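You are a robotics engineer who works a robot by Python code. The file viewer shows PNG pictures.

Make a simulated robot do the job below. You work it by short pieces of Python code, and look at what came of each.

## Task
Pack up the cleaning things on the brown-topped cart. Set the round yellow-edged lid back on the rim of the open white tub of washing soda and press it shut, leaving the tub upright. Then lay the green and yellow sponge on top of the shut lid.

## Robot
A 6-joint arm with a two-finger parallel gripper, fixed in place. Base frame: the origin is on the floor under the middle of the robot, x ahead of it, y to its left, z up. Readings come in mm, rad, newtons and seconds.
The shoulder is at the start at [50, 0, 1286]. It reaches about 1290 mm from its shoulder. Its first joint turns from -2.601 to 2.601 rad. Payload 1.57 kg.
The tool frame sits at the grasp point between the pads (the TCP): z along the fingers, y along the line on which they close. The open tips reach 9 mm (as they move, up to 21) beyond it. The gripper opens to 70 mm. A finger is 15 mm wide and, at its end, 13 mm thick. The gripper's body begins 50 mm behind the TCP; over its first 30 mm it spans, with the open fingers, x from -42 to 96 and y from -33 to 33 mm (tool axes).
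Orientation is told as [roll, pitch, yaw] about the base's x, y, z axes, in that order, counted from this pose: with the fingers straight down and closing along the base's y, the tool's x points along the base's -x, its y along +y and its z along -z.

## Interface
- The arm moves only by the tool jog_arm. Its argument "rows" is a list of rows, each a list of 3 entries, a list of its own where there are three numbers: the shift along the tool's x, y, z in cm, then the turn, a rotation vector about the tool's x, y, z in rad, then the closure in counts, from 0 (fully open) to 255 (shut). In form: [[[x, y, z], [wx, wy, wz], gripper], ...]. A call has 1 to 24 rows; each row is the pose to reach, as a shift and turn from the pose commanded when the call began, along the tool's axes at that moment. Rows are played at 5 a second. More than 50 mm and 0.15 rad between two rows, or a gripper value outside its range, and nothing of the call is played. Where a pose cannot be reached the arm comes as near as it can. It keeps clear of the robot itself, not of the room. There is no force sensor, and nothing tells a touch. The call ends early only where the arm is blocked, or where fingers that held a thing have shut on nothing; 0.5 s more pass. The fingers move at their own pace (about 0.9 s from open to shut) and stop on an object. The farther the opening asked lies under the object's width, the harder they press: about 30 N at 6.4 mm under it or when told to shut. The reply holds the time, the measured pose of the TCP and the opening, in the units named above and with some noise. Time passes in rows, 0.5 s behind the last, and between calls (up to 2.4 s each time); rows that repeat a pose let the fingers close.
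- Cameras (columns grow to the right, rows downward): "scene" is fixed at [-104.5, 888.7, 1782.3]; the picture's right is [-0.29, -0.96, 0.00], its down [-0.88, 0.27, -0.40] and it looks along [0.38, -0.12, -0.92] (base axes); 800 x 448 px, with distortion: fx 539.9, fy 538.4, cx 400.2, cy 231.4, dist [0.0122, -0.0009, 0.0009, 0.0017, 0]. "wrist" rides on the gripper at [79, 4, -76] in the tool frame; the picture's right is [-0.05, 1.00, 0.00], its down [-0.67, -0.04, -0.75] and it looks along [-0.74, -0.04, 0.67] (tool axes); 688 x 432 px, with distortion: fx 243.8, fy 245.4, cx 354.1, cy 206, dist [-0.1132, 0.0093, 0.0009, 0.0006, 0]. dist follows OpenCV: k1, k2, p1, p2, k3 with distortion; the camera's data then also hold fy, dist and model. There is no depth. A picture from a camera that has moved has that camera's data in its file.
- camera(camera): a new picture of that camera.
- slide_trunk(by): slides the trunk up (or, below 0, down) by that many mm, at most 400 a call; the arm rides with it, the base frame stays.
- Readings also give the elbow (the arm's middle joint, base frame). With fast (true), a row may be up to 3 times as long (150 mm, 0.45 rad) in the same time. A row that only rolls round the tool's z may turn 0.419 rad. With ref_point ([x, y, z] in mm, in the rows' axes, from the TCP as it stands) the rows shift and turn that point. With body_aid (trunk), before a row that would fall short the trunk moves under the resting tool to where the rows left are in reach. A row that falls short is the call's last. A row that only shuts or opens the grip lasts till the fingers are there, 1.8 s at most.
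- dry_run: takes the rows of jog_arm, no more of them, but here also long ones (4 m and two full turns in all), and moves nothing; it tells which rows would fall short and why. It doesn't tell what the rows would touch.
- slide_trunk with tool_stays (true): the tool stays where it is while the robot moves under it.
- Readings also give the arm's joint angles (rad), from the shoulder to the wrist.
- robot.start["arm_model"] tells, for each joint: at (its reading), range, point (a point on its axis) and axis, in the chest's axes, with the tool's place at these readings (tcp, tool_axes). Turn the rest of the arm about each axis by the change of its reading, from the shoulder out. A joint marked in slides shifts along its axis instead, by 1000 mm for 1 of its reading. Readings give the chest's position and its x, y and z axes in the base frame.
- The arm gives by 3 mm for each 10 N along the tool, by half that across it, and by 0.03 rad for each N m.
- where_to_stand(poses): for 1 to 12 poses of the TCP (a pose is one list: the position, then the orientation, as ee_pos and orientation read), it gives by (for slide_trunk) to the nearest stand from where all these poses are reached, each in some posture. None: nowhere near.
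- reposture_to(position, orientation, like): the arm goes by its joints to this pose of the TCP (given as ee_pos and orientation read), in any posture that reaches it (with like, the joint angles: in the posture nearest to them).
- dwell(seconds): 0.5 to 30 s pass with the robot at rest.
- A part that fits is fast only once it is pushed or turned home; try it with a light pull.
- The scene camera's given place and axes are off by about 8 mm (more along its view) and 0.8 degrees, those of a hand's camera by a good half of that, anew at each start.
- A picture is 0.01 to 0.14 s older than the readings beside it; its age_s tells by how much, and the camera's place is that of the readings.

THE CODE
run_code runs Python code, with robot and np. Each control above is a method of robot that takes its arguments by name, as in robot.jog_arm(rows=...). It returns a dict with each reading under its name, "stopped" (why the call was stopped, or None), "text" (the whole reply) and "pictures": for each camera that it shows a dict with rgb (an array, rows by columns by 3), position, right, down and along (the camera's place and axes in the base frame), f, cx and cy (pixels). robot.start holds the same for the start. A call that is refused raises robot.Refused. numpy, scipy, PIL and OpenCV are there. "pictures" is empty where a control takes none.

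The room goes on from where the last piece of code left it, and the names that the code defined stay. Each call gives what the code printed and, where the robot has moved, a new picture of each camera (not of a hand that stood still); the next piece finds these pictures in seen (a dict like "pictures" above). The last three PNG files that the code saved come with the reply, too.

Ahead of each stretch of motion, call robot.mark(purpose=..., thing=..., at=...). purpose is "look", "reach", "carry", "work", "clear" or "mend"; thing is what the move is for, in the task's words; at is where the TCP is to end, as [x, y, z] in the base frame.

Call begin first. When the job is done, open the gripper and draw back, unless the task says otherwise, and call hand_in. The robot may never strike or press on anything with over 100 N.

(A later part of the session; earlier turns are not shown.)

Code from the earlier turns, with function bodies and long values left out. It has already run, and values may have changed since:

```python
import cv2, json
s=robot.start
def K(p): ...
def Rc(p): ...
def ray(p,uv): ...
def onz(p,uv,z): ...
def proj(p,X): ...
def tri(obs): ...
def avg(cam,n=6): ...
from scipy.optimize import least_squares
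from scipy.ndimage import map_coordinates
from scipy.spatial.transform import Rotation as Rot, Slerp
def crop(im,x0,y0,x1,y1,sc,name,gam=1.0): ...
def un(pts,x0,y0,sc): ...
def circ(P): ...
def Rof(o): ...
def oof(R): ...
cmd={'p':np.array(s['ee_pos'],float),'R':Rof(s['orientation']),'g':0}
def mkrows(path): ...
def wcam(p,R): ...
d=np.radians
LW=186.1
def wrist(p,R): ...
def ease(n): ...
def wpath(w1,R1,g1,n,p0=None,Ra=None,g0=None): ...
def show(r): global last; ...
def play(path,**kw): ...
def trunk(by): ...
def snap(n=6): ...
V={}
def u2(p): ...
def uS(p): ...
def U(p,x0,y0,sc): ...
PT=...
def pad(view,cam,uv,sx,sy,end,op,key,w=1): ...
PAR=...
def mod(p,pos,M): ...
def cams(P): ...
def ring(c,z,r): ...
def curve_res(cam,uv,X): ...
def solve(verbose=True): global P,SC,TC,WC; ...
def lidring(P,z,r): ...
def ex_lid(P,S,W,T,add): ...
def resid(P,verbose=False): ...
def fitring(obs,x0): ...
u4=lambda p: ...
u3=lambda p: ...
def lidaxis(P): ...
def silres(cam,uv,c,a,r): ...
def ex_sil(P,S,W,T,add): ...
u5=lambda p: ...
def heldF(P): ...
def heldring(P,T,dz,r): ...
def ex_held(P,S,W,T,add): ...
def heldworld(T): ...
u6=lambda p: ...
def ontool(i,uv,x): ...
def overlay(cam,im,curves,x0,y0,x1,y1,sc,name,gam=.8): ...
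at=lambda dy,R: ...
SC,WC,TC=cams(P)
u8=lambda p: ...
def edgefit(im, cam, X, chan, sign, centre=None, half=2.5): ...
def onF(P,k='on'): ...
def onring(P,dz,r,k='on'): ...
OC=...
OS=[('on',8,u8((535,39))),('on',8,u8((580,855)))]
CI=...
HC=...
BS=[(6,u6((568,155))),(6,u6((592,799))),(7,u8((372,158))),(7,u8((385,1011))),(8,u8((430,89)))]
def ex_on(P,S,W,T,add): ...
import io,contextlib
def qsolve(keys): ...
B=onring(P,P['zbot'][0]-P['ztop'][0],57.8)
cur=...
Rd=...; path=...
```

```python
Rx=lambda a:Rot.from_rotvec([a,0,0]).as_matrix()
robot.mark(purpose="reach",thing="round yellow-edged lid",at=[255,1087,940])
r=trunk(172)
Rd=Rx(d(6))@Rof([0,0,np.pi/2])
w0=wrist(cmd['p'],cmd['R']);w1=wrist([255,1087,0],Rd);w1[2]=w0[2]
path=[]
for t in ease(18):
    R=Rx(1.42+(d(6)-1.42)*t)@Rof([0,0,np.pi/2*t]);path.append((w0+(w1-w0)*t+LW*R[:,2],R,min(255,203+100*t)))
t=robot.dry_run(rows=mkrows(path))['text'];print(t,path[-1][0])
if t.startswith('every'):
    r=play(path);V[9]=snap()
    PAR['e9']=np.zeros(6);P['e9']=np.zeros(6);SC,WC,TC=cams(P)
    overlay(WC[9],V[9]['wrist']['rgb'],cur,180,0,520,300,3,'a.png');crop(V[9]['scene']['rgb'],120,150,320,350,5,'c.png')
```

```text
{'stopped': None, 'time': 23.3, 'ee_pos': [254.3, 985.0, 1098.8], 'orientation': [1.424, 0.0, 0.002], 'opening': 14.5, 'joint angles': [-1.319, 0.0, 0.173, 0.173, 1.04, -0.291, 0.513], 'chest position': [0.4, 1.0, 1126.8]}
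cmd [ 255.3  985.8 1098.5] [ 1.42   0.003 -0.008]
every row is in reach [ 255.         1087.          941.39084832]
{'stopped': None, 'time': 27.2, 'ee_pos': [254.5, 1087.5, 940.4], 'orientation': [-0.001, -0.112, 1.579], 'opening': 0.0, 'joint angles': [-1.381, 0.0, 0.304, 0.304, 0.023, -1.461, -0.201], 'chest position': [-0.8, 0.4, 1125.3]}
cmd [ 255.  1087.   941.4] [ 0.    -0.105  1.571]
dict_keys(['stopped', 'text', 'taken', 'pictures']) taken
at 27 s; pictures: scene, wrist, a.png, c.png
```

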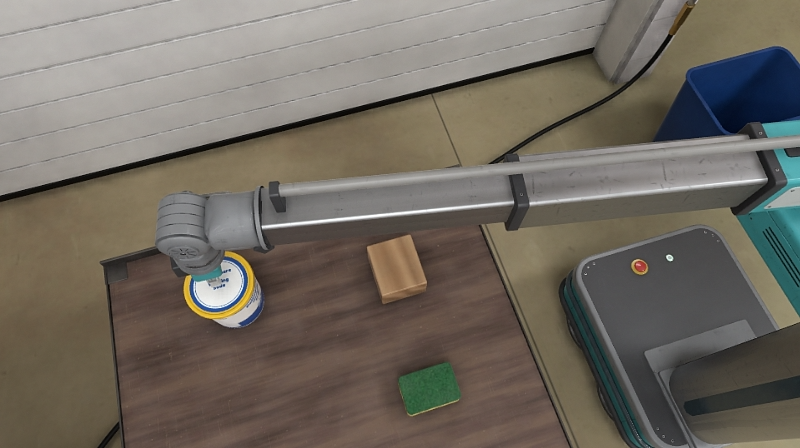

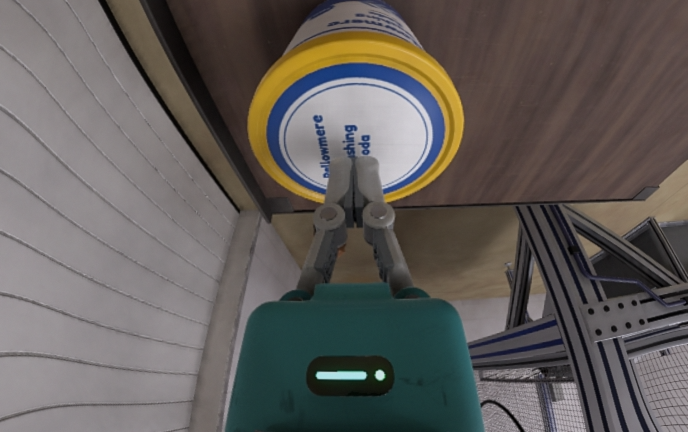

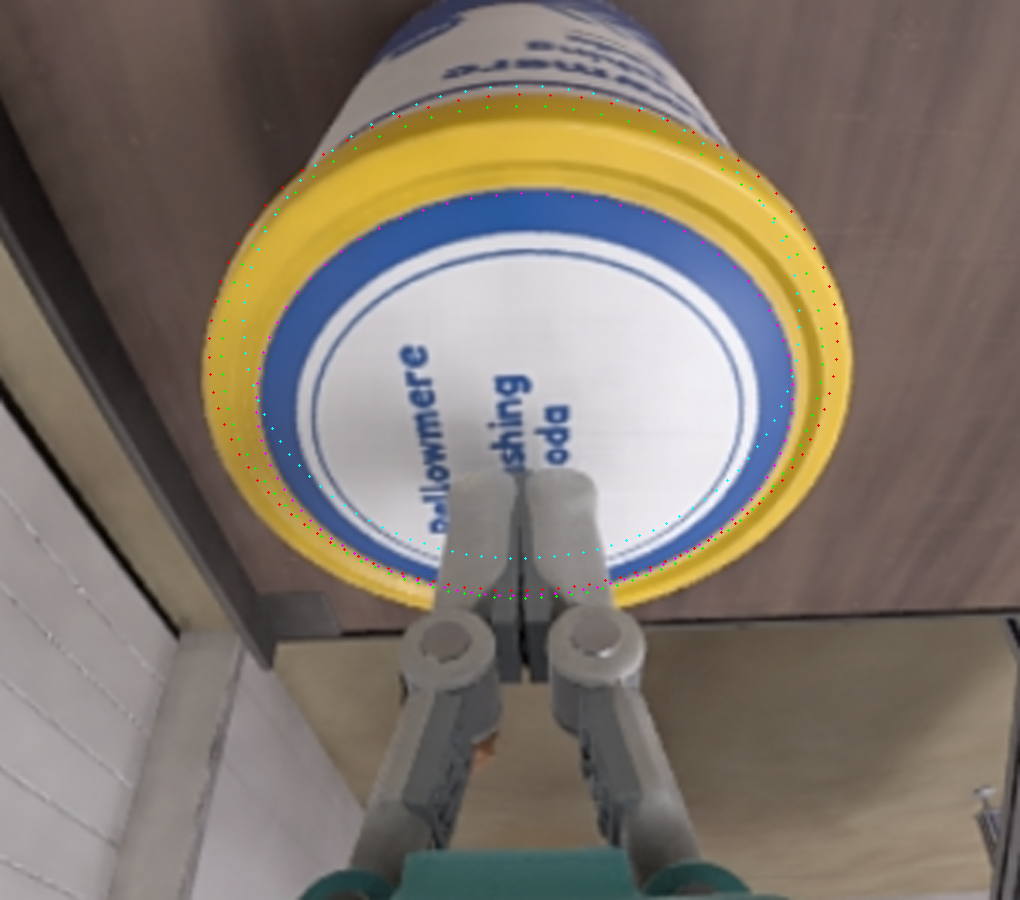

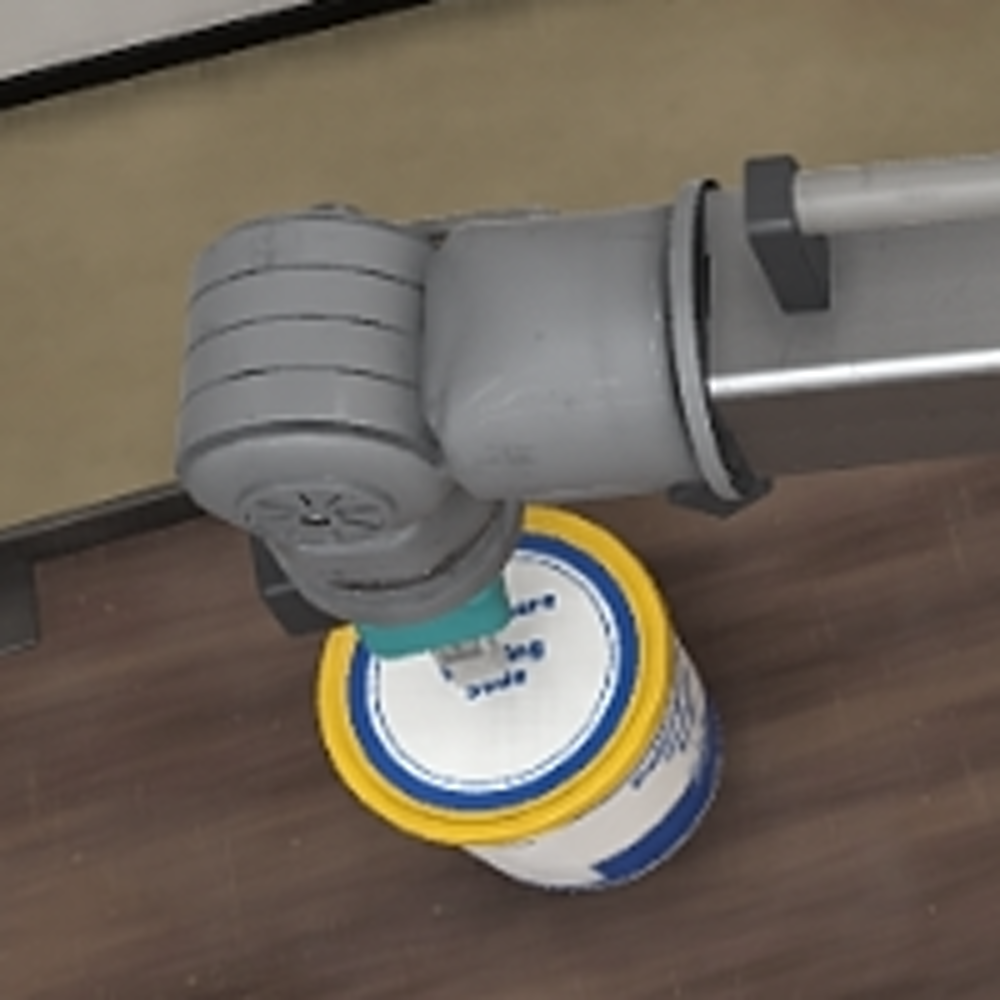

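```python
def labelpts(i,k,cam='w',half=3):
    X=onring(P,P['zlab'][0]-P['ztop'][0],P['rlab'][0],k)[::6];c=WC[i] if cam=='w' else SC
    E=edgefit(V[i]['wrist' if cam=='w' else 'scene']['rgb'],c,X,[.5,.5,0],1,half=half)
    if cam=='w': return E[~((E[:,0]>318)&(E[:,0]<390)&(E[:,1]>150))]
    return E[(E[:,1]>283)|(E[:,0]>230)]
def bandpts(i,half=2):
    X=ring(P['tub'],P['zband'][0],P['rband'][0])[250:295:5]
    return edgefit(V[i]['wrist']['rgb'],WC[i],X,[.33,.33,.33],-1,centre=np.array([355,140]),half=half)
OC+=[('on','w',9,labelpts(9,'on'),'zlab','rlab'),('on','w',9,un([(350,138),(430,106),(530,93),(630,106),(715,141)],180,0,3),'zbot','rlid')]
CI+=[('w',9,un([(440,97),(490,88),(540,86),(600,92),(670,113)],180,0,3),'tub','zband','rband')]
PT['liptopF'].append(('w',9,U((268,670),180,0,3)));PT['capF_in'].append(('w',9,U((329,592),180,0,3)))
qsolve(['zzz']);qsolve(["'w', 9",'on [','band','tub','zrim [','rlab','e9','liptopF','capF'])
robot.mark(purpose="work",thing="round yellow-edged lid",at=[255,1084,925])
r=trunk(-13)
r=play([(cmd['p']+[0,-1.8,0],cmd['R'],255),(cmd['p']+[0,-3.5,0],cmd['R'],255)])
def newview(i):
    global SC,WC,TC
    V[i]=snap();PAR['e%d'%i]=np.zeros(6);P['e%d'%i]=np.zeros(6);SC,WC,TC=cams(P)
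newview(10)
crop(V[10]['wrist']['rgb'],220,0,490,230,4,'a.png',.8);crop(V[10]['scene']['rgb'],165,225,285,340,8,'c.png',.8);
```

```text
liptopF [-0.   0.1  0.4 -0.3 -0.3  0.1 -0.1 -0.2]
capF_in [ 0.2  0.4 -0.2 -0.7 -0.8  0.3]
('w', 6, 'zband') [-0.3  0.4  0.5  0.  -0.5 -0.9 -1. ]
('w', 7, 'zband') [-0.1 -0.  -0.   0.2  0.5  0.4 -0.2]
('w', 8, 'zband') [ 0.3  0.2 -0.1 -0.2  0.  -0.2]
('w', 9, 'zband') [ 0.2  0.5  0.5 -0.1 -1.5]
('on', 'w', 9, 'zlab') [ 0.2 -0.1  0.1 -0.  -0.2 -0.  -0.  -0.2  0.1  0.  -0.3 -0.1 -0.1 -0.4 -0.   0.1  0.2  0.   0.2  0.1 -0.1  0.3  0.2  0.2 -0.2  0.1 -0.2  0.1  0.1 -0.1 -0.2 -0.1 -0.  -0.3 -0.3 -0.3 -0.  -0.3  0.1
('on', 'w', 9, 'zbot') [-0.   0.2  0.4  0.4  0.1]
e9 [ 0.1 -0.2  0.3 -0.6 -0.3 -0.7]
rlab [48.3] +- [0.1]
tub [ 253.7 1086.4] +- [0.5 0.6]
zrim [902.6] +- [0.3]
liptopF [ 399.1 1313.2  815.7] +- [1.1 1.5 1. ]
capF_in [ 359.7 1275.5  796.1] +- [1.2 1.4 1.1]
on [ 253.7 1088.2  910.2  -52.6  -11.2] +- [0.4 0.5 0.5 2.9 2.7]
zband [890.9] +- [0.3]
rband [53.5] +- [0.2]
{'stopped': None, 'time': 27.9, 'ee_pos': [255.4, 1087.7, 927.5], 'orientation': [-0.001, -0.112, 1.578], 'opening': 0.0, 'joint angles': [-1.381, 0.0, 0.304, 0.304, 0.023, -1.461, -0.199], 'chest position': [-1.6, 0.2, 1113.5]}
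cmd [ 255.  1087.   928.4] [ 0.    -0.105  1.571]
{'stopped': None, 'time': 28.5, 'ee_pos': [253.7, 1083.3, 927.1], 'orientation': [-0.001, -0.112, 1.578], 'opening': 0.0, 'joint angles': [-1.381, 0.0, 0.3, 0.3, 0.023, -1.461, -0.199], 'chest position': [-1.6, 0.3, 1113.9]}
cmd [ 255.  1083.5  928.4] [ 0.    -0.105  1.571]
dict_keys(['stopped', 'text', 'taken', 'pictures']) taken
at 29 s; pictures: scene, wrist, a.png, c.png
```

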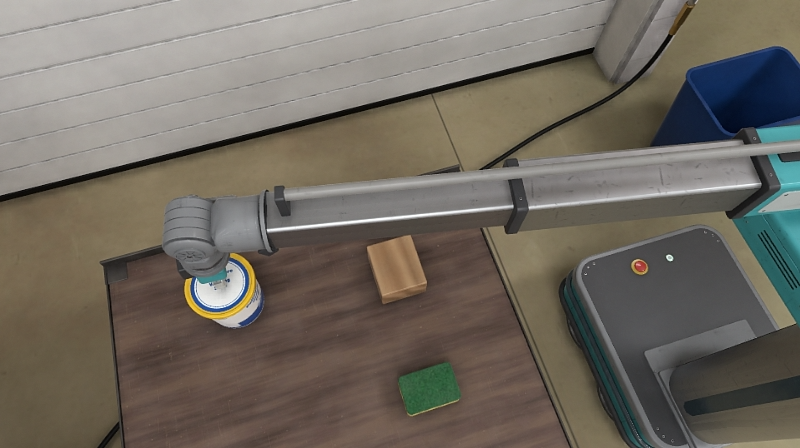

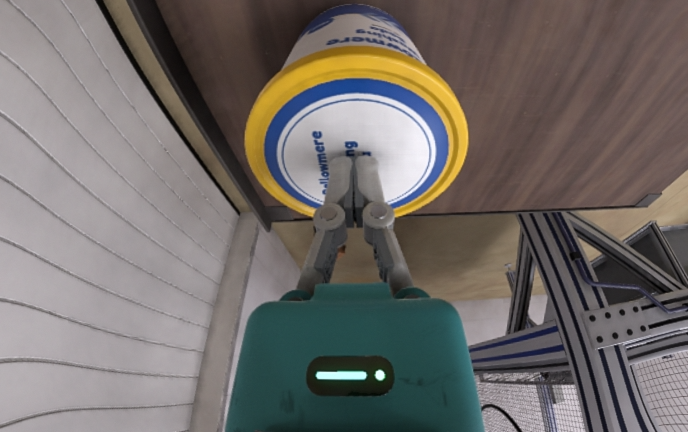

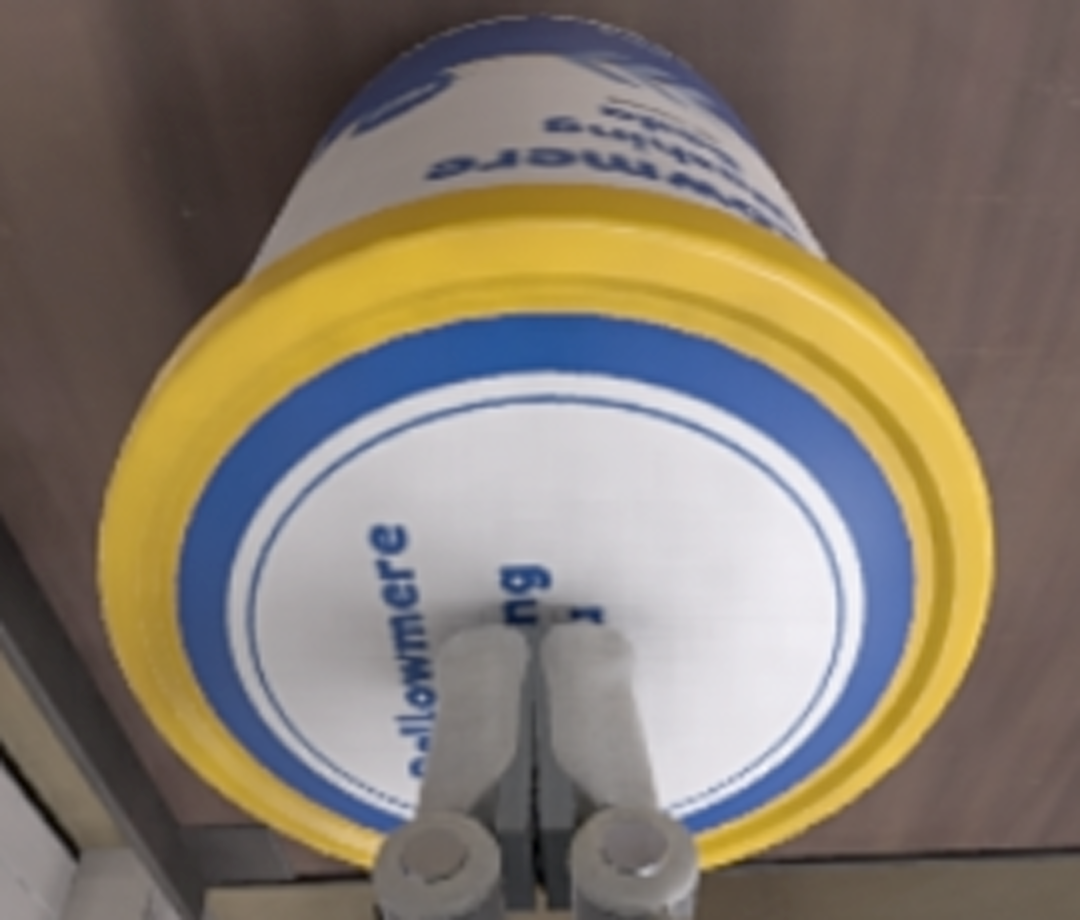

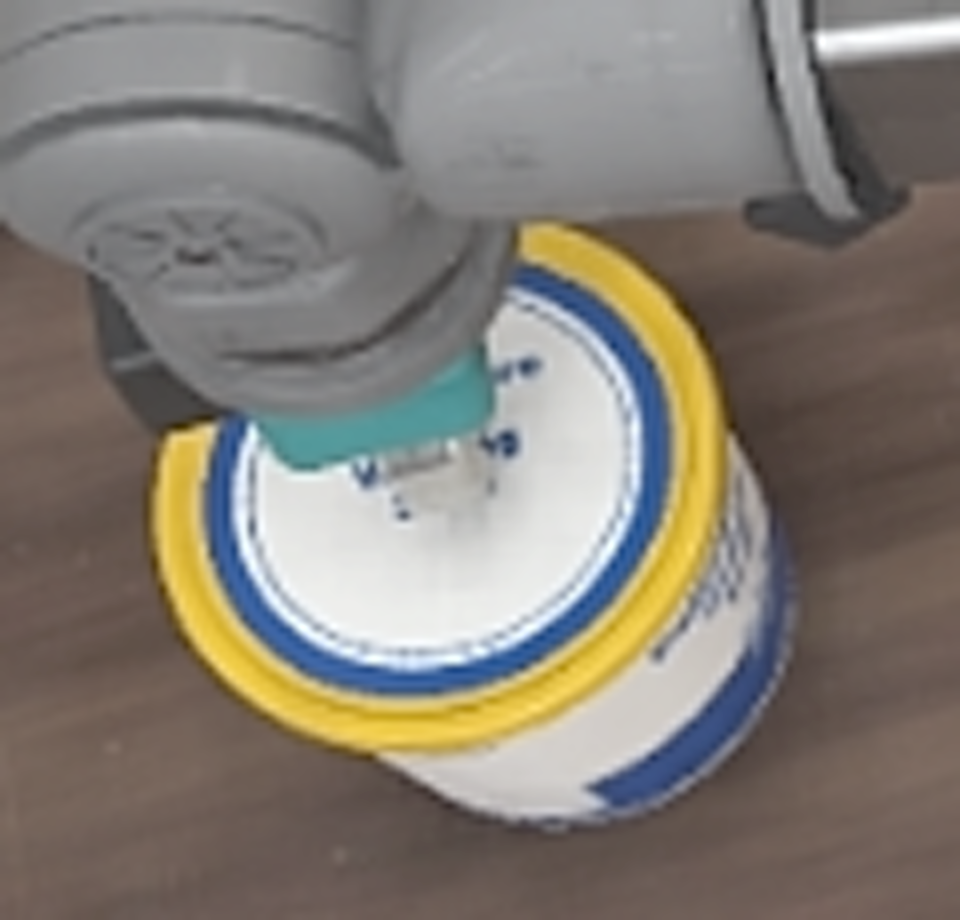

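```python
def fitlid(i,k,init):
    PAR[k]=np.array(init,float);P[k]=PAR[k]
    global OC
    for it in range(2):
        OC=[o for o in OC if not(o[0]==k and o[2]==i)]
        OC+=[(k,'w',i,labelpts(i,k,'w',4 if it==0 else 2),'zlab','rlab'),(k,'s',i,labelpts(i,k,'s',1.5)[::2],'zlab','rlab')]
        if it==0:
            X=ring(P['tub'],P['zcart'][0],P['rbot'][0])[245:300:6];q=proj(WC[i],X)
            if q[:,1].min()>2.5: CI.append(('w',i,edgefit(V[i]['wrist']['rgb'],WC[i],X,[0,0,1],-1,centre=np.array([355,100]),half=2.5),'tub','zcart','rbot'))
        qsolve(['zzz'] if it==0 else [k,'e%d'%i,'tub','zrim [',"'w', %d"%i,'on ['])
fitlid(10,'on2',[253.7,1086.4,907,0,0])
```

```text
('w', 10, 'zcart') [-0.2 -0.   0.3  0.3  0.3  0.1 -0.1 -0.3  0.   0.1]
('on2', 'w', 10, 'zlab') [-0.1 -0.  -0.1 -0.   0.1 -0.1 -0.2  0.3 -0.2  0.5  0.3  0.1  0.1  0.1 -0.2 -0.2 -0.1 -0.2  0.2 -0.  -0.2  0.1  0.2  0.2  0.  -0.2 -0.1  0.   0.   0.  -0.1 -0.1 -0.2  0.1 -0.1 -0.1  0.1 -0.1  0.3
('on2', 's', 10, 'zlab') [ 0.  -0.4 -0.2 -0.2 -0.  -0.  -0.1  0.1  0.2  0.1  0.1  0.2 -0.   0.1 -0.1  0.1  0.1  0.   0.2  0.   0.1 -0.3]
e10 [ 0.3  0.1  0.2 -0.5  0.  -0. ]
tub [ 253.5 1086.2] +- [0.4 0.5]
zrim [902.7] +- [0.3]
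on [ 253.5 1088.   910.2  -53.2  -11.2] +- [0.4 0.5 0.5 2.9 2.7]
on2 [ 253.  1086.6  907.2   -0.9   -2.5] +- [0.4 0.5 0.7 3.8 3.1]
at 29 s; pictures: none, as the robot has not moved
```

```python
robot.mark(purpose="work",thing="round yellow-edged lid",at=[254,1084,924])
r=trunk(-7)
newview(11)
crop(V[11]['wrist']['rgb'],220,0,490,230,4,'a.png',.8);crop(V[11]['scene']['rgb'],165,225,285,340,8,'c.png',.8)
fitlid(11,'on3',[253.2,1086.4,906.5,0,0])
```

```text
{'stopped': None, 'time': 29.1, 'ee_pos': [255.3, 1084.1, 927.4], 'orientation': [0.0, -0.122, 1.578], 'opening': 0.0, 'joint angles': [-1.381, 0.0, 0.302, 0.302, 0.023, -1.456, -0.199], 'chest position': [-0.5, -3.6, 1107.2]}
cmd [ 255.  1083.5  921.4] [ 0.    -0.105  1.571]
dict_keys(['stopped', 'text', 'taken', 'pictures']) taken

('on3', 'w', 11, 'zlab') [ 0.1  0.  -0.   0.1  0.2  0.   0.   0.1  0.1 -0.5  0.1  0.   0.2 -0.1 -0.2 -0.  -0.  -0.1 -0.  -0.   0.3 -0.1 -0.2  0.1  0.   0.  -0.   0.3  0.2 -0.  -0.1 -0.1 -0.2  0.1  0.  -0.1  0.1  0.   0.1
('on3', 's', 11, 'zlab') [ 0.1 -0.3  0.1 -0.1  0.   0.  -0.2 -0.1  0.  -0.1 -0.1 -0.3 -0.3 -0.1 -0.3 -0.1 -0.  -0.1 -0.  -0.1  0.2 -0.1]
e11 [-0.9 -0.4 -0.3 -0.   0.   0. ]
tub [ 253.7 1086.5] +- [0.4 0.5]
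zrim [902.7] +- [0.3]
on [ 253.7 1088.3  910.2  -53.   -11.1] +- [0.4 0.4 0.5 2.9 2.7]
on3 [ 253.3 1087.   907.9   -0.4    0.5] +- [0.5 0.5 0.8 3.7 3.1]
at 29 s; pictures: scene, wrist, a.png, c.png
```

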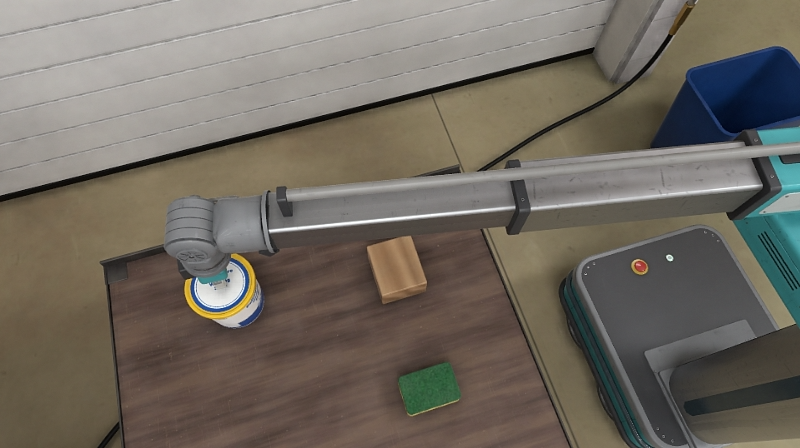

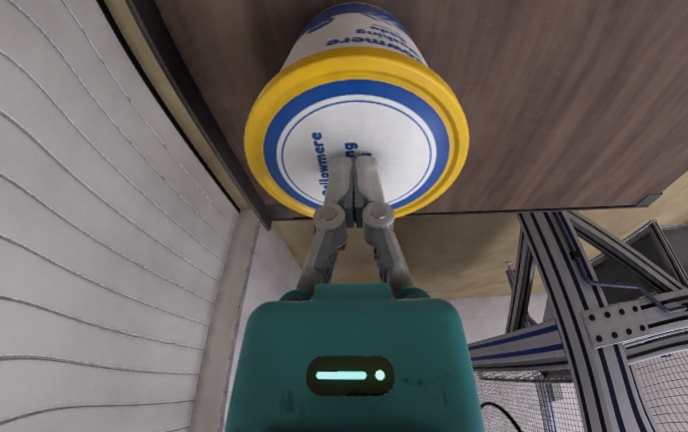

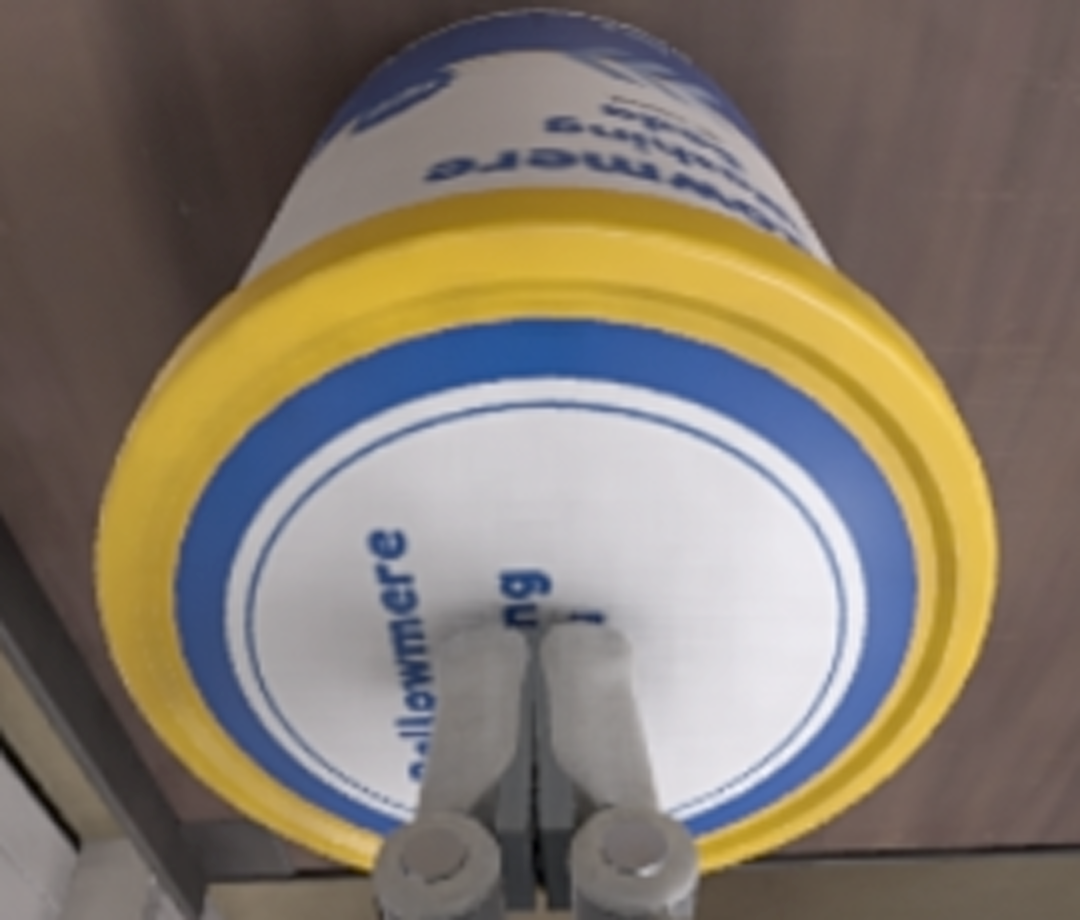

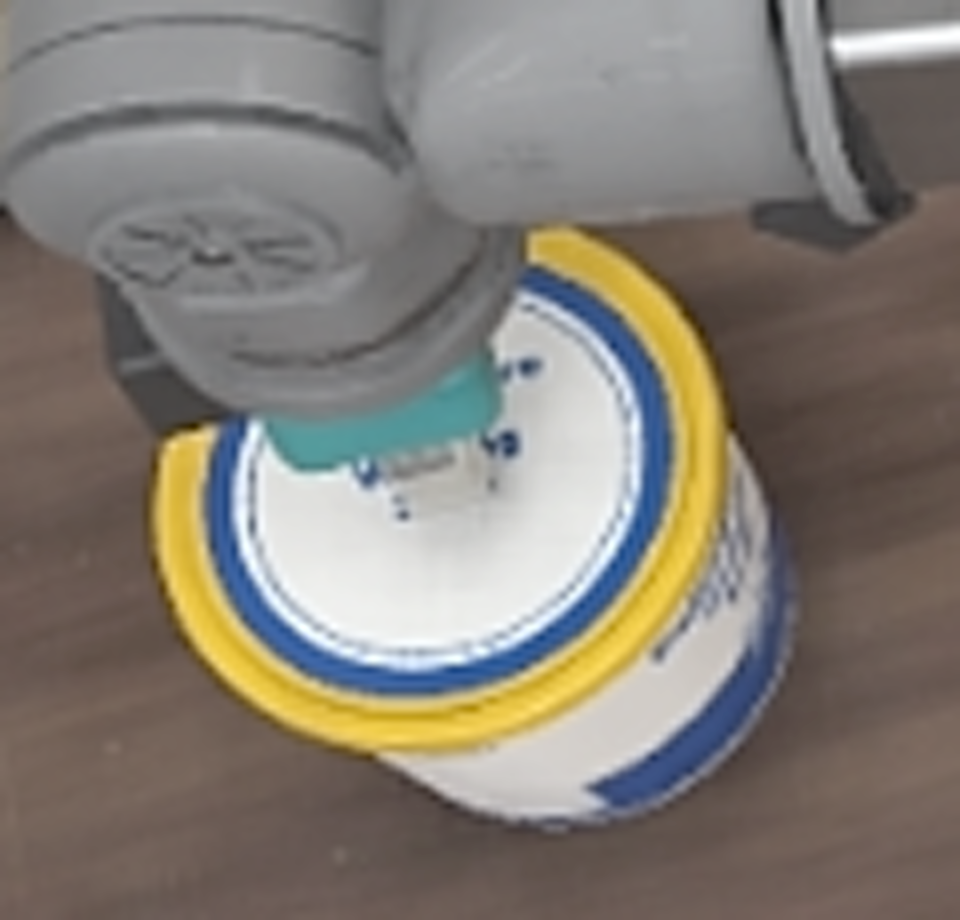

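```python
AM=s['arm_model']
def fk(l):
    q=np.array(l['joint angles'])-AM['at'];p=np.array(AM['tcp'])
    for j in range(6,-1,-1):
        a=np.array(AM['axis'][j]);o=np.array(AM['point'][j])
        p=p+1000*q[j]*a if AM['slides'][j] else o+Rot.from_rotvec(a*q[j]).apply(p-o)
    return np.array(l['chest position'])+np.array(l['chest axes']).T@p
for i in V:
    l=V[i]['last'];print(i,(l['ee_pos']-fk(l)).round(1),l['chest axes'][1],l['elbow'],l['chest position'],l['trunk travel left (down, up)'])
def shift(a,b,box,mask=None):
    x0,y0,x1,y1=box;A=cv2.cvtColor(a,cv2.COLOR_RGB2GRAY).astype(float);Bq=cv2.cvtColor(b,cv2.COLOR_RGB2GRAY).astype(float)
    yy,xx=np.mgrid[y0:y1,x0:x1]
    if mask is not None: m=mask(xx,yy);xx=xx[m];yy=yy[m]
    f=lambda x:(x[2]*map_coordinates(Bq,[yy.ravel()+x[1],xx.ravel()+x[0]],order=3)+x[3]-A[yy,xx].ravel())
    return least_squares(f,[0.01,0.01,1,0.1],diff_step=None).x[:2].round(2)
lc=proj(SC,[253.3,1086.8,905.5])[0];print(lc,proj(SC,[253.3,1086.8,904.5])[0]-lc)
def lm(xx,yy):
    X=onz(SC,np.c_[xx.ravel(),yy.ravel()],905.5);rr=np.hypot(X[:,0]-253.3,X[:,1]-1086.8).reshape(xx.shape)
    return (rr>36)&(rr<53)&((yy>287)|(xx>235))
print(shift(V[10]['scene']['rgb'],V[11]['scene']['rgb'],(180,250,260,322),lm))
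```

```text
1 [-0.7  0.6 -2.4] [0.0002, 1.0, 0.0] [206.9, 398.3, 1286.1] [0.5, 0.1, 1287.1] [-781.0, 189.0]
2 [-0.4  1.6 -0. ] [0.0002, 1.0, 0.0] [207.6, 399.1, 956.2] [-0.3, -0.1, 956.2] [-451.0, 519.0]
0 [-0.7 -0.5 -2.1] [0.0002, 1.0, -0.0001] [370.0, 442.0, 1282.8] [0.8, 0.2, 1287.1] [-781.0, 189.0]
3 [0.2 0.6 0.6] [0.0001, 1.0, -0.0001] [209.2, 397.7, 871.7] [0.5, -0.4, 872.4] [-368.0, 602.0]
4 [-0.2  0.3  0. ] [0.0001, 1.0, 0.0] [201.4, 429.7, 872.2] [0.4, -0.5, 872.4] [-368.0, 602.0]
5 [0.3 3.1 0.5] [0.0001, 1.0, -0.0001] [204.2, 447.1, 974.2] [0.3, -0.2, 974.4] [-470.0, 500.0]
6 [-0.2  0.2 -0. ] [0.0001, 1.0, -0.0001] [227.7, 738.1, 974.3] [-0.3, 0.2, 974.3] [-470.0, 500.0]
7 [ 2.7 -0.9 -0.6] [0.0001, 1.0, -0.0001] [233.5, 741.4, 951.8] [-0.6, 0.2, 954.0] [-449.0, 521.0]
8 [ 0.8  1.4 -0.1] [0.0, 1.0, -0.0001] [229.9, 704.1, 955.0] [-0.6, 0.2, 954.0] [-449.0, 521.0]
9 [ 0.4 -2.  -0.1] [0.0, 1.0, -0.0001] [232.2, 967.8, 1127.2] [-0.8, 0.4, 1125.3] [-621.0, 349.0]
10 [ 1.9  1.8 -2. ] [0.0, 1.0, -0.0001] [236.5, 963.2, 1113.8] [-1.6, 0.3, 1113.9] [-608.0, 362.0]
11 [1.2 0.9 0.1] [0.0, 1.0, 0.004] [235.8, 968.4, 1105.8] [-0.5, -3.6, 1107.2] [-601.0, 369.0]
[219.58260212 283.49298793] [0.18015518 0.18651105]
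[0.07 0.03]
at 29 s; pictures: none, as the robot has not moved
```

```python
A=V[10]['scene']['rgb'];Bb=avg('scene',16)['rgb'];A9=V[9]['scene']['rgb']
boxes={'estop':(628,256,652,278),'led':(662,250,678,266),'cornerL':(572,255,605,285),'cornerR':(690,222,725,250),'leftedge':(590,320,630,370),'rightedge':(735,275,770,315),'plate':(640,340,670,375),'shoulder':(735,150,795,215),'mid':(500,155,535,230),'wristend':(255,180,295,245),'wrist':(162,200,205,255),'tubbot':(232,312,262,328),'block':(365,232,430,305),'bin':(680,60,740,130)}
for k,b in boxes.items(): print(k,shift(A,Bb,b),shift(A9,A,b) if k not in('shoulder','mid','wristend','wrist') else '')
for z in [200,250,300,350,400]:
    E=onz(SC,[(600,333),(752,293)],z);print(z,E.round())
print(V[11]['last']['text'])
print(shift(V[10]['wrist']['rgb'],V[11]['wrist']['rgb'],(305,125,330,195)),shift(V[10]['wrist']['rgb'],V[11]['wrist']['rgb'],(316,203,342,230)))
```

```text
estop [ 0.01 -0.  ] [-0. -0.]
led [0.02 0.  ] [0. 0.]
cornerL [0.02 0.01] [-0.  0.]
cornerR [ 0.01 -0.  ] [0. 0.]
leftedge [ 0.01 -0.01] [-0. -0.]
rightedge [0.01 0.2 ] [-0.15  0.01]
plate [0.03 0.02] [ 0.01 -0.01]
shoulder [1.06 1.54] 
mid [1.94 1.12] 
wristend [2.04 0.55] 
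wrist [1.98 0.42] 
tubbot [ 0.05 -0.  ] [-0.01  0.02]
block [0.01 0.07] [0.01 0.03]
bin [0. 0.] [ 0. -0.]
200 [[  65.  215.  200.]
 [  42. -274.  200.]]
250 [[  60.  236.  250.]
 [  38. -237.  250.]]
300 [[  55.  258.  300.]
 [  33. -200.  300.]]
350 [[  49.  279.  350.]
 [  28. -163.  350.]]
400 [[  44.  301.  400.]
 [  24. -126.  400.]]
time: 29.1
ee_pos: [255.3, 1084.1, 927.4]
orientation: [0.0, -0.122, 1.578]
opening: 0.0
joint angles: [-1.381, 0.0, 0.302, 0.302, 0.023, -1.456, -0.199]
elbow: [235.8, 968.4, 1105.8]
trunk travel left (down, up): [-601.0, 369.0]
chest position: [-0.5, -3.6, 1107.2]
chest axes: [[1.0, 0.0, 0.0011], [0.0, 1.0, 0.004], [-0.0011, -0.004, 1.0]]
[-0.16  1.1 ] [-0.2   0.34]
at 29 s; pictures: none, as the robot has not moved
```

```python
r=robot.dwell(seconds=0.5);show(r);print(r['text'])
newview(12)
for k in ['shoulder','mid','wrist','tubbot']: print(k,shift(A,V[12]['scene']['rgb'],boxes[k]))
print('lid',shift(V[10]['scene']['rgb'],V[12]['scene']['rgb'],(180,250,260,322),lm))
```

```text
{'stopped': 'the arm was blocked; the commanded pose is now the measured one', 'time': 29.9, 'ee_pos': [255.3, 1084.1, 927.4], 'orientation': [-0.003, -0.119, 1.58], 'opening': 0.0, 'joint angles': [-1.381, 0.0, 0.302, 0.302, 0.021, -1.457, -0.199], 'chest position': [-2.0, -4.0, 1106.6]}
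cmd [ 255.  1083.5  921.4] [ 0.    -0.105  1.571]
time: 29.9
ee_pos: [255.3, 1084.1, 927.4]
orientation: [-0.003, -0.119, 1.58]
opening: 0.0
joint angles: [-1.381, 0.0, 0.302, 0.302, 0.021, -1.457, -0.199]
elbow: [237.5, 965.2, 1106.6]
trunk travel left (down, up): [-602.0, 368.0]
chest position: [-2.0, -4.0, 1106.6]
chest axes: [[1.0, 0.0, 0.0012], [0.0, 1.0, 0.0045], [-0.0012, -0.0045, 1.0]]
stopped: the arm was blocked; the commanded pose is now the measured one
dict_keys(['stopped', 'text', 'taken', 'pictures']) taken
shoulder [1.35 1.67]
mid [1.91 1.31]
wrist [1.49 0.62]
tubbot [ 0.05 -0.01]
lid [ 0.07 -0.01]
at 30 s; pictures: scene, wrist
```

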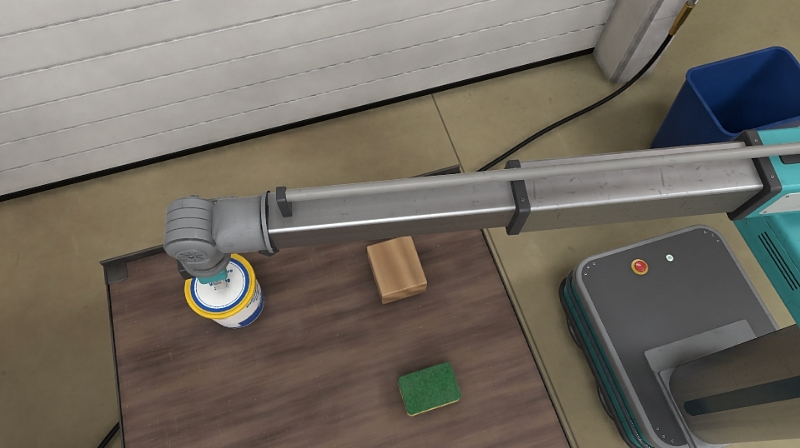

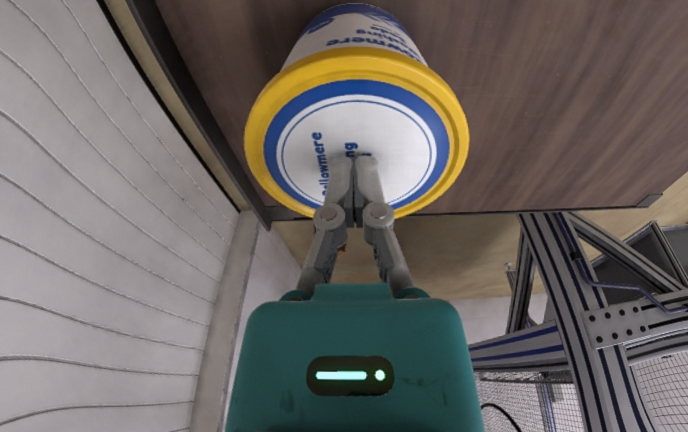

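```python
robot.mark(purpose="clear",thing="round yellow-edged lid",at=[255,1085,938])
r=trunk(17);print(r['text'])
newview(13)
print('lid',shift(V[10]['scene']['rgb'],V[13]['scene']['rgb'],(180,250,260,322),lm),shift(A,V[13]['scene']['rgb'],boxes['tubbot']))
cmd['p']=np.array(r['ee_pos']);cmd['R']=Rof(r['orientation'])
for dz in range(-10,11,1):
    print(dz,robot.dry_run(rows=mkrows([(cmd['p']+[0,-20,dz],cmd['R'],255)]))['text'][:125])
```

```text
{'stopped': None, 'time': 30.7, 'ee_pos': [255.2, 1087.5, 938.7], 'orientation': [-0.002, -0.117, 1.58], 'opening': 0.0, 'joint angles': [-1.381, 0.0, 0.302, 0.302, 0.021, -1.456, -0.199], 'chest position': [0.1, 0.3, 1123.5]}
cmd [ 255.  1083.5  938.4] [ 0.    -0.105  1.571]
time: 30.7
ee_pos: [255.2, 1087.5, 938.7]
orientation: [-0.002, -0.117, 1.58]
opening: 0.0
joint angles: [-1.381, 0.0, 0.302, 0.302, 0.021, -1.456, -0.199]
elbow: [235.8, 969.5, 1125.3]
trunk travel left (down, up): [-619.0, 351.0]
chest position: [0.1, 0.3, 1123.5]
chest axes: [[1.0, 0.0, -0.0001], [0.0, 1.0, -0.0005], [0.0001, 0.0005, 1.0]]
dict_keys(['stopped', 'text', 'taken', 'pictures']) taken
lid [-0.28  0.  ] [-0.23 -0.02]
-10 would fall short: row 1 (row 1: the arm is stretched; short by 20.0 mm and 0.0 rad; no clear posture reaches the last pose fr
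-9 would fall short: row 1 (row 1: the arm is stretched; short by 20.0 mm and 0.0 rad; no clear posture reaches the last pose fr
-8 would fall short: row 1 (row 1: the arm is stretched; short by 18.0 mm and 0.0 rad; no clear posture reaches the last pose fr
-7 would fall short: row 1 (row 1: the arm is stretched; short by 18.0 mm and 0.0 rad; no clear posture reaches the last pose fr
-6 would fall short: row 1 (row 1: the arm is stretched; short by 16.0 mm and 0.0 rad; no clear posture reaches the last pose fr
-5 would fall short: row 1 (row 1: the arm is stretched; short by 11.0 mm and 0.0 rad; no clear posture reaches the last pose fr
-4 would fall short: row 1 (row 1: the arm is stretched; short by 11.0 mm and 0.0 rad; no clear posture reaches the last pose fr
-3 would fall short: row 1 (row 1: the arm is stretched; short by 9.0 mm and 0.0 rad; no clear posture reaches the last pose fro
-2 every row is in reach
-1 every row is in reach
0 every row is in reach
1 every row is in reach
2 every row is in reach
3 would fall short: row 1 (row 1: the arm is stretched; short by 11.0 mm and 0.0 rad; no clear posture reaches the last pose fr
4 would fall short: row 1 (row 1: the arm is stretched; short by 11.0 mm and 0.0 rad; no clear posture reaches the last pose fr
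5 would fall short: row 1 (row 1: the arm is stretched; short by 16.0 mm and 0.0 rad; no clear posture reaches the last pose fr
6 would fall short: row 1 (row 1: the arm is stretched; short by 18.0 mm and 0.0 rad; no clear posture reaches the last pose fr
7 would fall short: row 1 (row 1: the arm is stretched; short by 18.0 mm and 0.0 rad; no clear posture reaches the last pose fr
8 would fall short: row 1 (row 1: the arm is stretched; short by 19.0 mm and 0.0 rad; no clear posture reaches the last pose fr
9 would fall short: row 1 (row 1: the arm is stretched; short by 20.0 mm and 0.0 rad; no clear posture reaches the last pose fr
10 would fall short: row 1 (row 1: the arm is stretched; short by 20.0 mm and 0.0 rad; no clear posture reaches the last pose fr
at 31 s; pictures: scene, wrist
```

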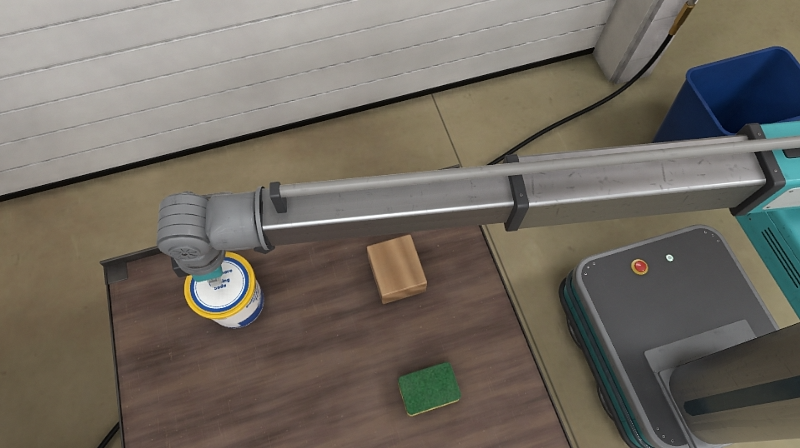

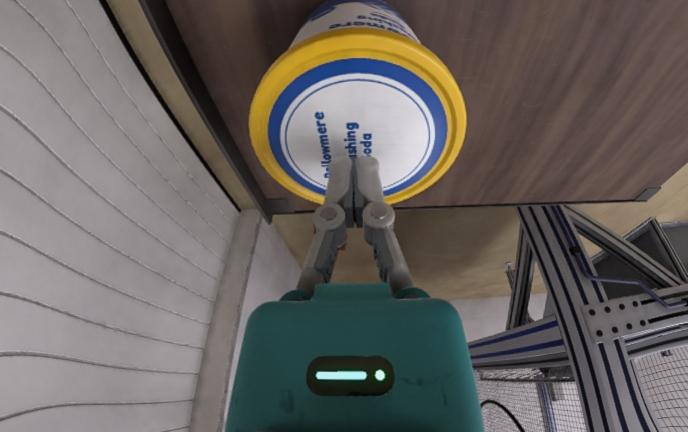

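```python
cmd['p']=np.array([255.0,1087.3,938.7]);cmd['R']=Rof([-0.002,-0.117,1.58])
Et=np.array([-7.2,0,20.5])
Rl=lambda a:Rx(a)@Rof([0,0,np.pi/2])
robot.mark(purpose="reach",thing="round yellow-edged lid",at=[254,1013,901])
Rk=Rl(d(38));tcp=np.array([254,1022,0])-Rk@Et
path=wpath(wrist(tcp,Rk),Rk,255,7);print([(p+R@Et).round() for p,R,_ in path])
t=robot.dry_run(rows=mkrows(path))['text'];print(t)
if t.startswith('every'):
    r=play(path)
    r=trunk(round(889-(cmd['p']+cmd['R']@Et)[2],1))
    newview(14)
    fitlid(14,'on4',[253.3,1087.3,907.3,0,0])
    print('E',TC[14][0]+TC[14][1]@Et)
    cur=[(onring(P,P['zbot'][0]-P['ztop'][0],57.8,'on4'),(255,0,0)),(ring(P['tub'],P['zband'][0],P['rband'][0]),(0,255,255))]
    overlay(WC[14],V[14]['wrist']['rgb'],cur,220,30,490,300,4,'a.png');crop(V[14]['scene']['rgb'],165,225,285,340,8,'c.png',.8)
```

```text
[array([ 255., 1090.,  921.]), array([ 255., 1081.,  925.]), array([ 254., 1069.,  931.]), array([ 254., 1056.,  940.]), array([ 254., 1043.,  949.]), array([ 254., 1031.,  958.]), array([ 254., 1022.,  965.])]
every row is in reach
{'stopped': None, 'time': 32.5, 'ee_pos': [254.0, 1004.3, 978.1], 'orientation': [-0.003, -0.667, 1.569], 'opening': 0.0, 'joint angles': [-1.346, 0.0, 0.216, 0.216, 0.171, -0.923, -0.281], 'chest position': [1.1, -0.1, 1124.3]}
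cmd [ 254.  1003.7  976.9] [ 0.    -0.663  1.571]
{'stopped': None, 'time': 33.9, 'ee_pos': [255.8, 1004.6, 900.9], 'orientation': [-0.003, -0.664, 1.572], 'opening': 0.0, 'joint angles': [-1.346, 0.0, 0.216, 0.216, 0.171, -0.925, -0.281], 'chest position': [0.1, -1.1, 1048.7]}
cmd [ 254.  1003.7  900.7] [ 0.    -0.663  1.571]
dict_keys(['stopped', 'text', 'taken', 'pictures']) taken

('w', 14, 'zcart') [ 0.1  0.4  0.5  0.3  0.2  0.1 -0.4 -0.2 -0.3 -0.5]
('on4', 'w', 14, 'zlab') [-0.2  0.2  1.   1.   1.4  0.2 -0.3  1.1  1.1  1.1  1.1  1.1 -2.1  0.8  0.3  0.1 -0.2  0.3 -1.5 -1.2 -1.  -0.3  0.1  0.5 -1.6 -0.9  0.3 -1.8 -1.8 -1.8 -0.2 -0.7 -1.1 -1.  -0.4 -0.6 -0.2]
('on4', 's', 14, 'zlab') [-0.1 -0.1 -0.  -0.  -0.1 -0.1 -0.   0.1  0.2  0.1 -0.   0.   0.   0.1 -0.1 -0.1 -0.1 -0.3  0.2  0.   0.1  0.1]
e14 [-0.9  0.1 -0.2 -0.1  0.2  0.4]
tub [ 254.  1086.6] +- [0.4 0.5]
zrim [902.7] +- [0.3]
on [ 253.9 1088.4  910.2  -53.   -11. ] +- [0.4 0.4 0.5 2.9 2.7]
on4 [ 254.  1087.8  907.    -0.1  -16.2] +- [0.4 0.5 0.6 4.7 3.2]
E [ 254.96621334 1022.95253163  888.97871005]
at 34 s; pictures: scene, wrist, a.png, c.png
```

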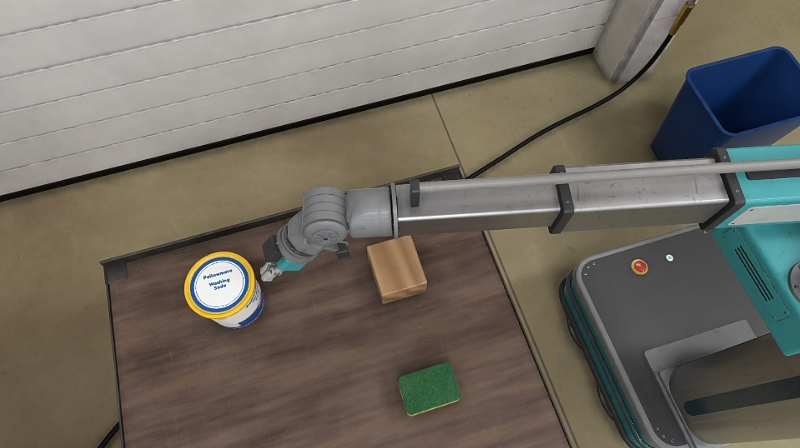

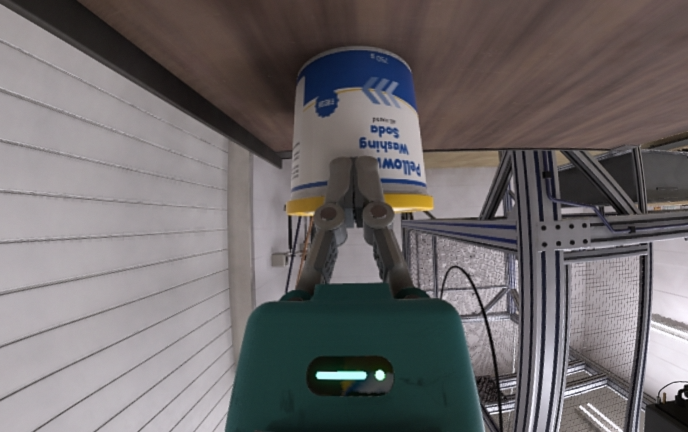

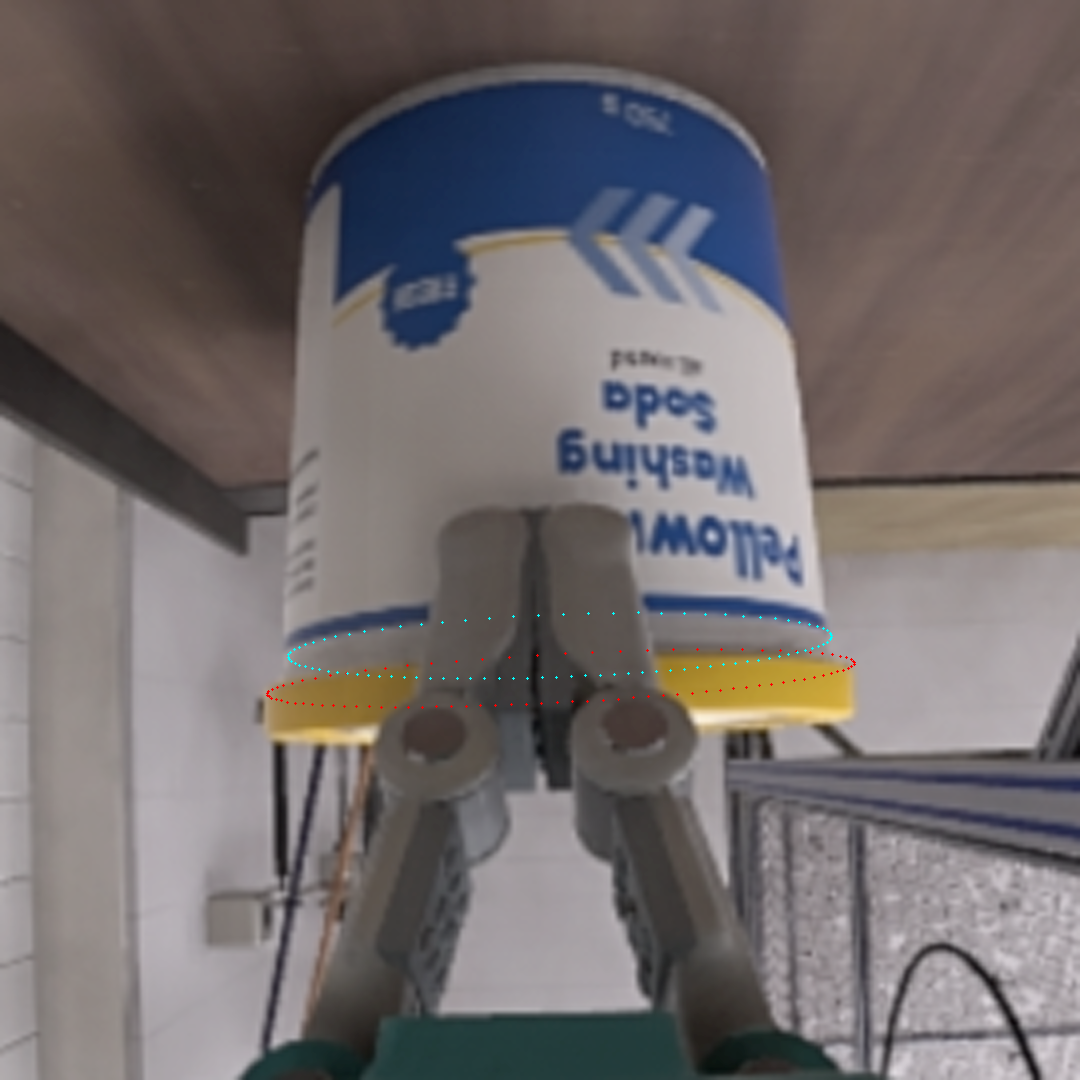

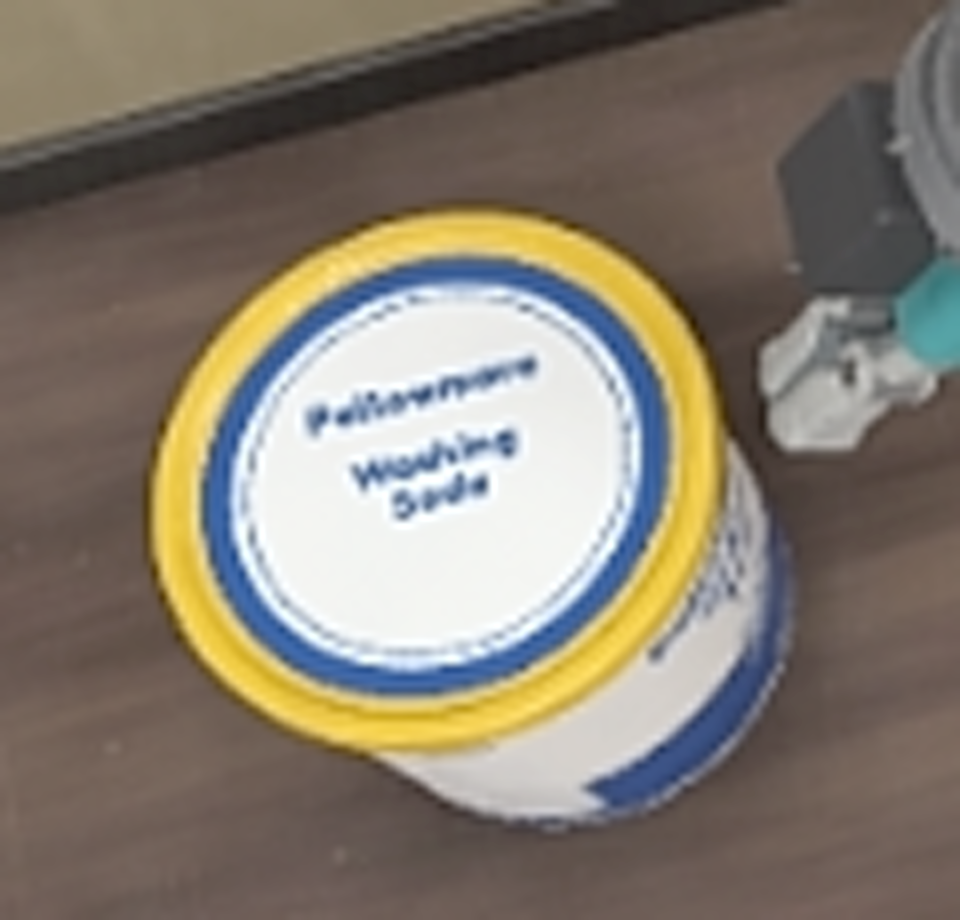

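```python
OC=[o for o in OC if not(o[0]=='on4' and o[1]=='w')]
robot.mark(purpose="work",thing="round yellow-edged lid",at=[254,1013,910])
from scipy.optimize import brentq
wz=wrist(cmd['p'],cmd['R'])[2];E0=cmd['p']+cmd['R']@Et
def Epose(dy,dz):
    a=brentq(lambda a:wz+(Rl(a)@(Et+[0,0,LW]))[2]-E0[2]-dz,0.1,1.3);R=Rl(a);return (E0+[0,dy,dz]-R@Et,R,255)
path=[Epose(4.5,0),Epose(8.5,0.3),Epose(10,1.5),Epose(10.2,4.5),Epose(10.8,7.5),Epose(12,10.5)]
r=play(path);print(r['chest axes'])
newview(15)
crop(V[15]['wrist']['rgb'],220,20,490,290,4,'a.png',.8);crop(V[15]['scene']['rgb'],165,225,285,340,8,'c.png',.8)
print('lid',shift(V[14]['scene']['rgb'],V[15]['scene']['rgb'],(180,250,260,322),lm),shift(V[14]['scene']['rgb'],V[15]['scene']['rgb'],boxes['tubbot']))
```

```text
{'stopped': None, 'time': 35.3, 'ee_pos': [255.2, 1014.7, 909.9], 'orientation': [0.005, -0.739, 1.566], 'opening': 0.0, 'joint angles': [-1.344, 0.0, 0.216, 0.216, 0.204, -0.855, -0.302], 'chest position': [0.2, -1.0, 1048.7]}
cmd [ 254.  1014.9  909.8] [ 0.    -0.739  1.571]
[[1.0, 0.0, -0.0001], [0.0, 1.0, -0.0002], [0.0001, 0.0002, 1.0]]
dict_keys(['stopped', 'text', 'taken', 'pictures']) taken
lid [-2.69 -0.1 ] [-1.15 -0.16]
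at 35 s; pictures: scene, wrist, a.png, c.png
```

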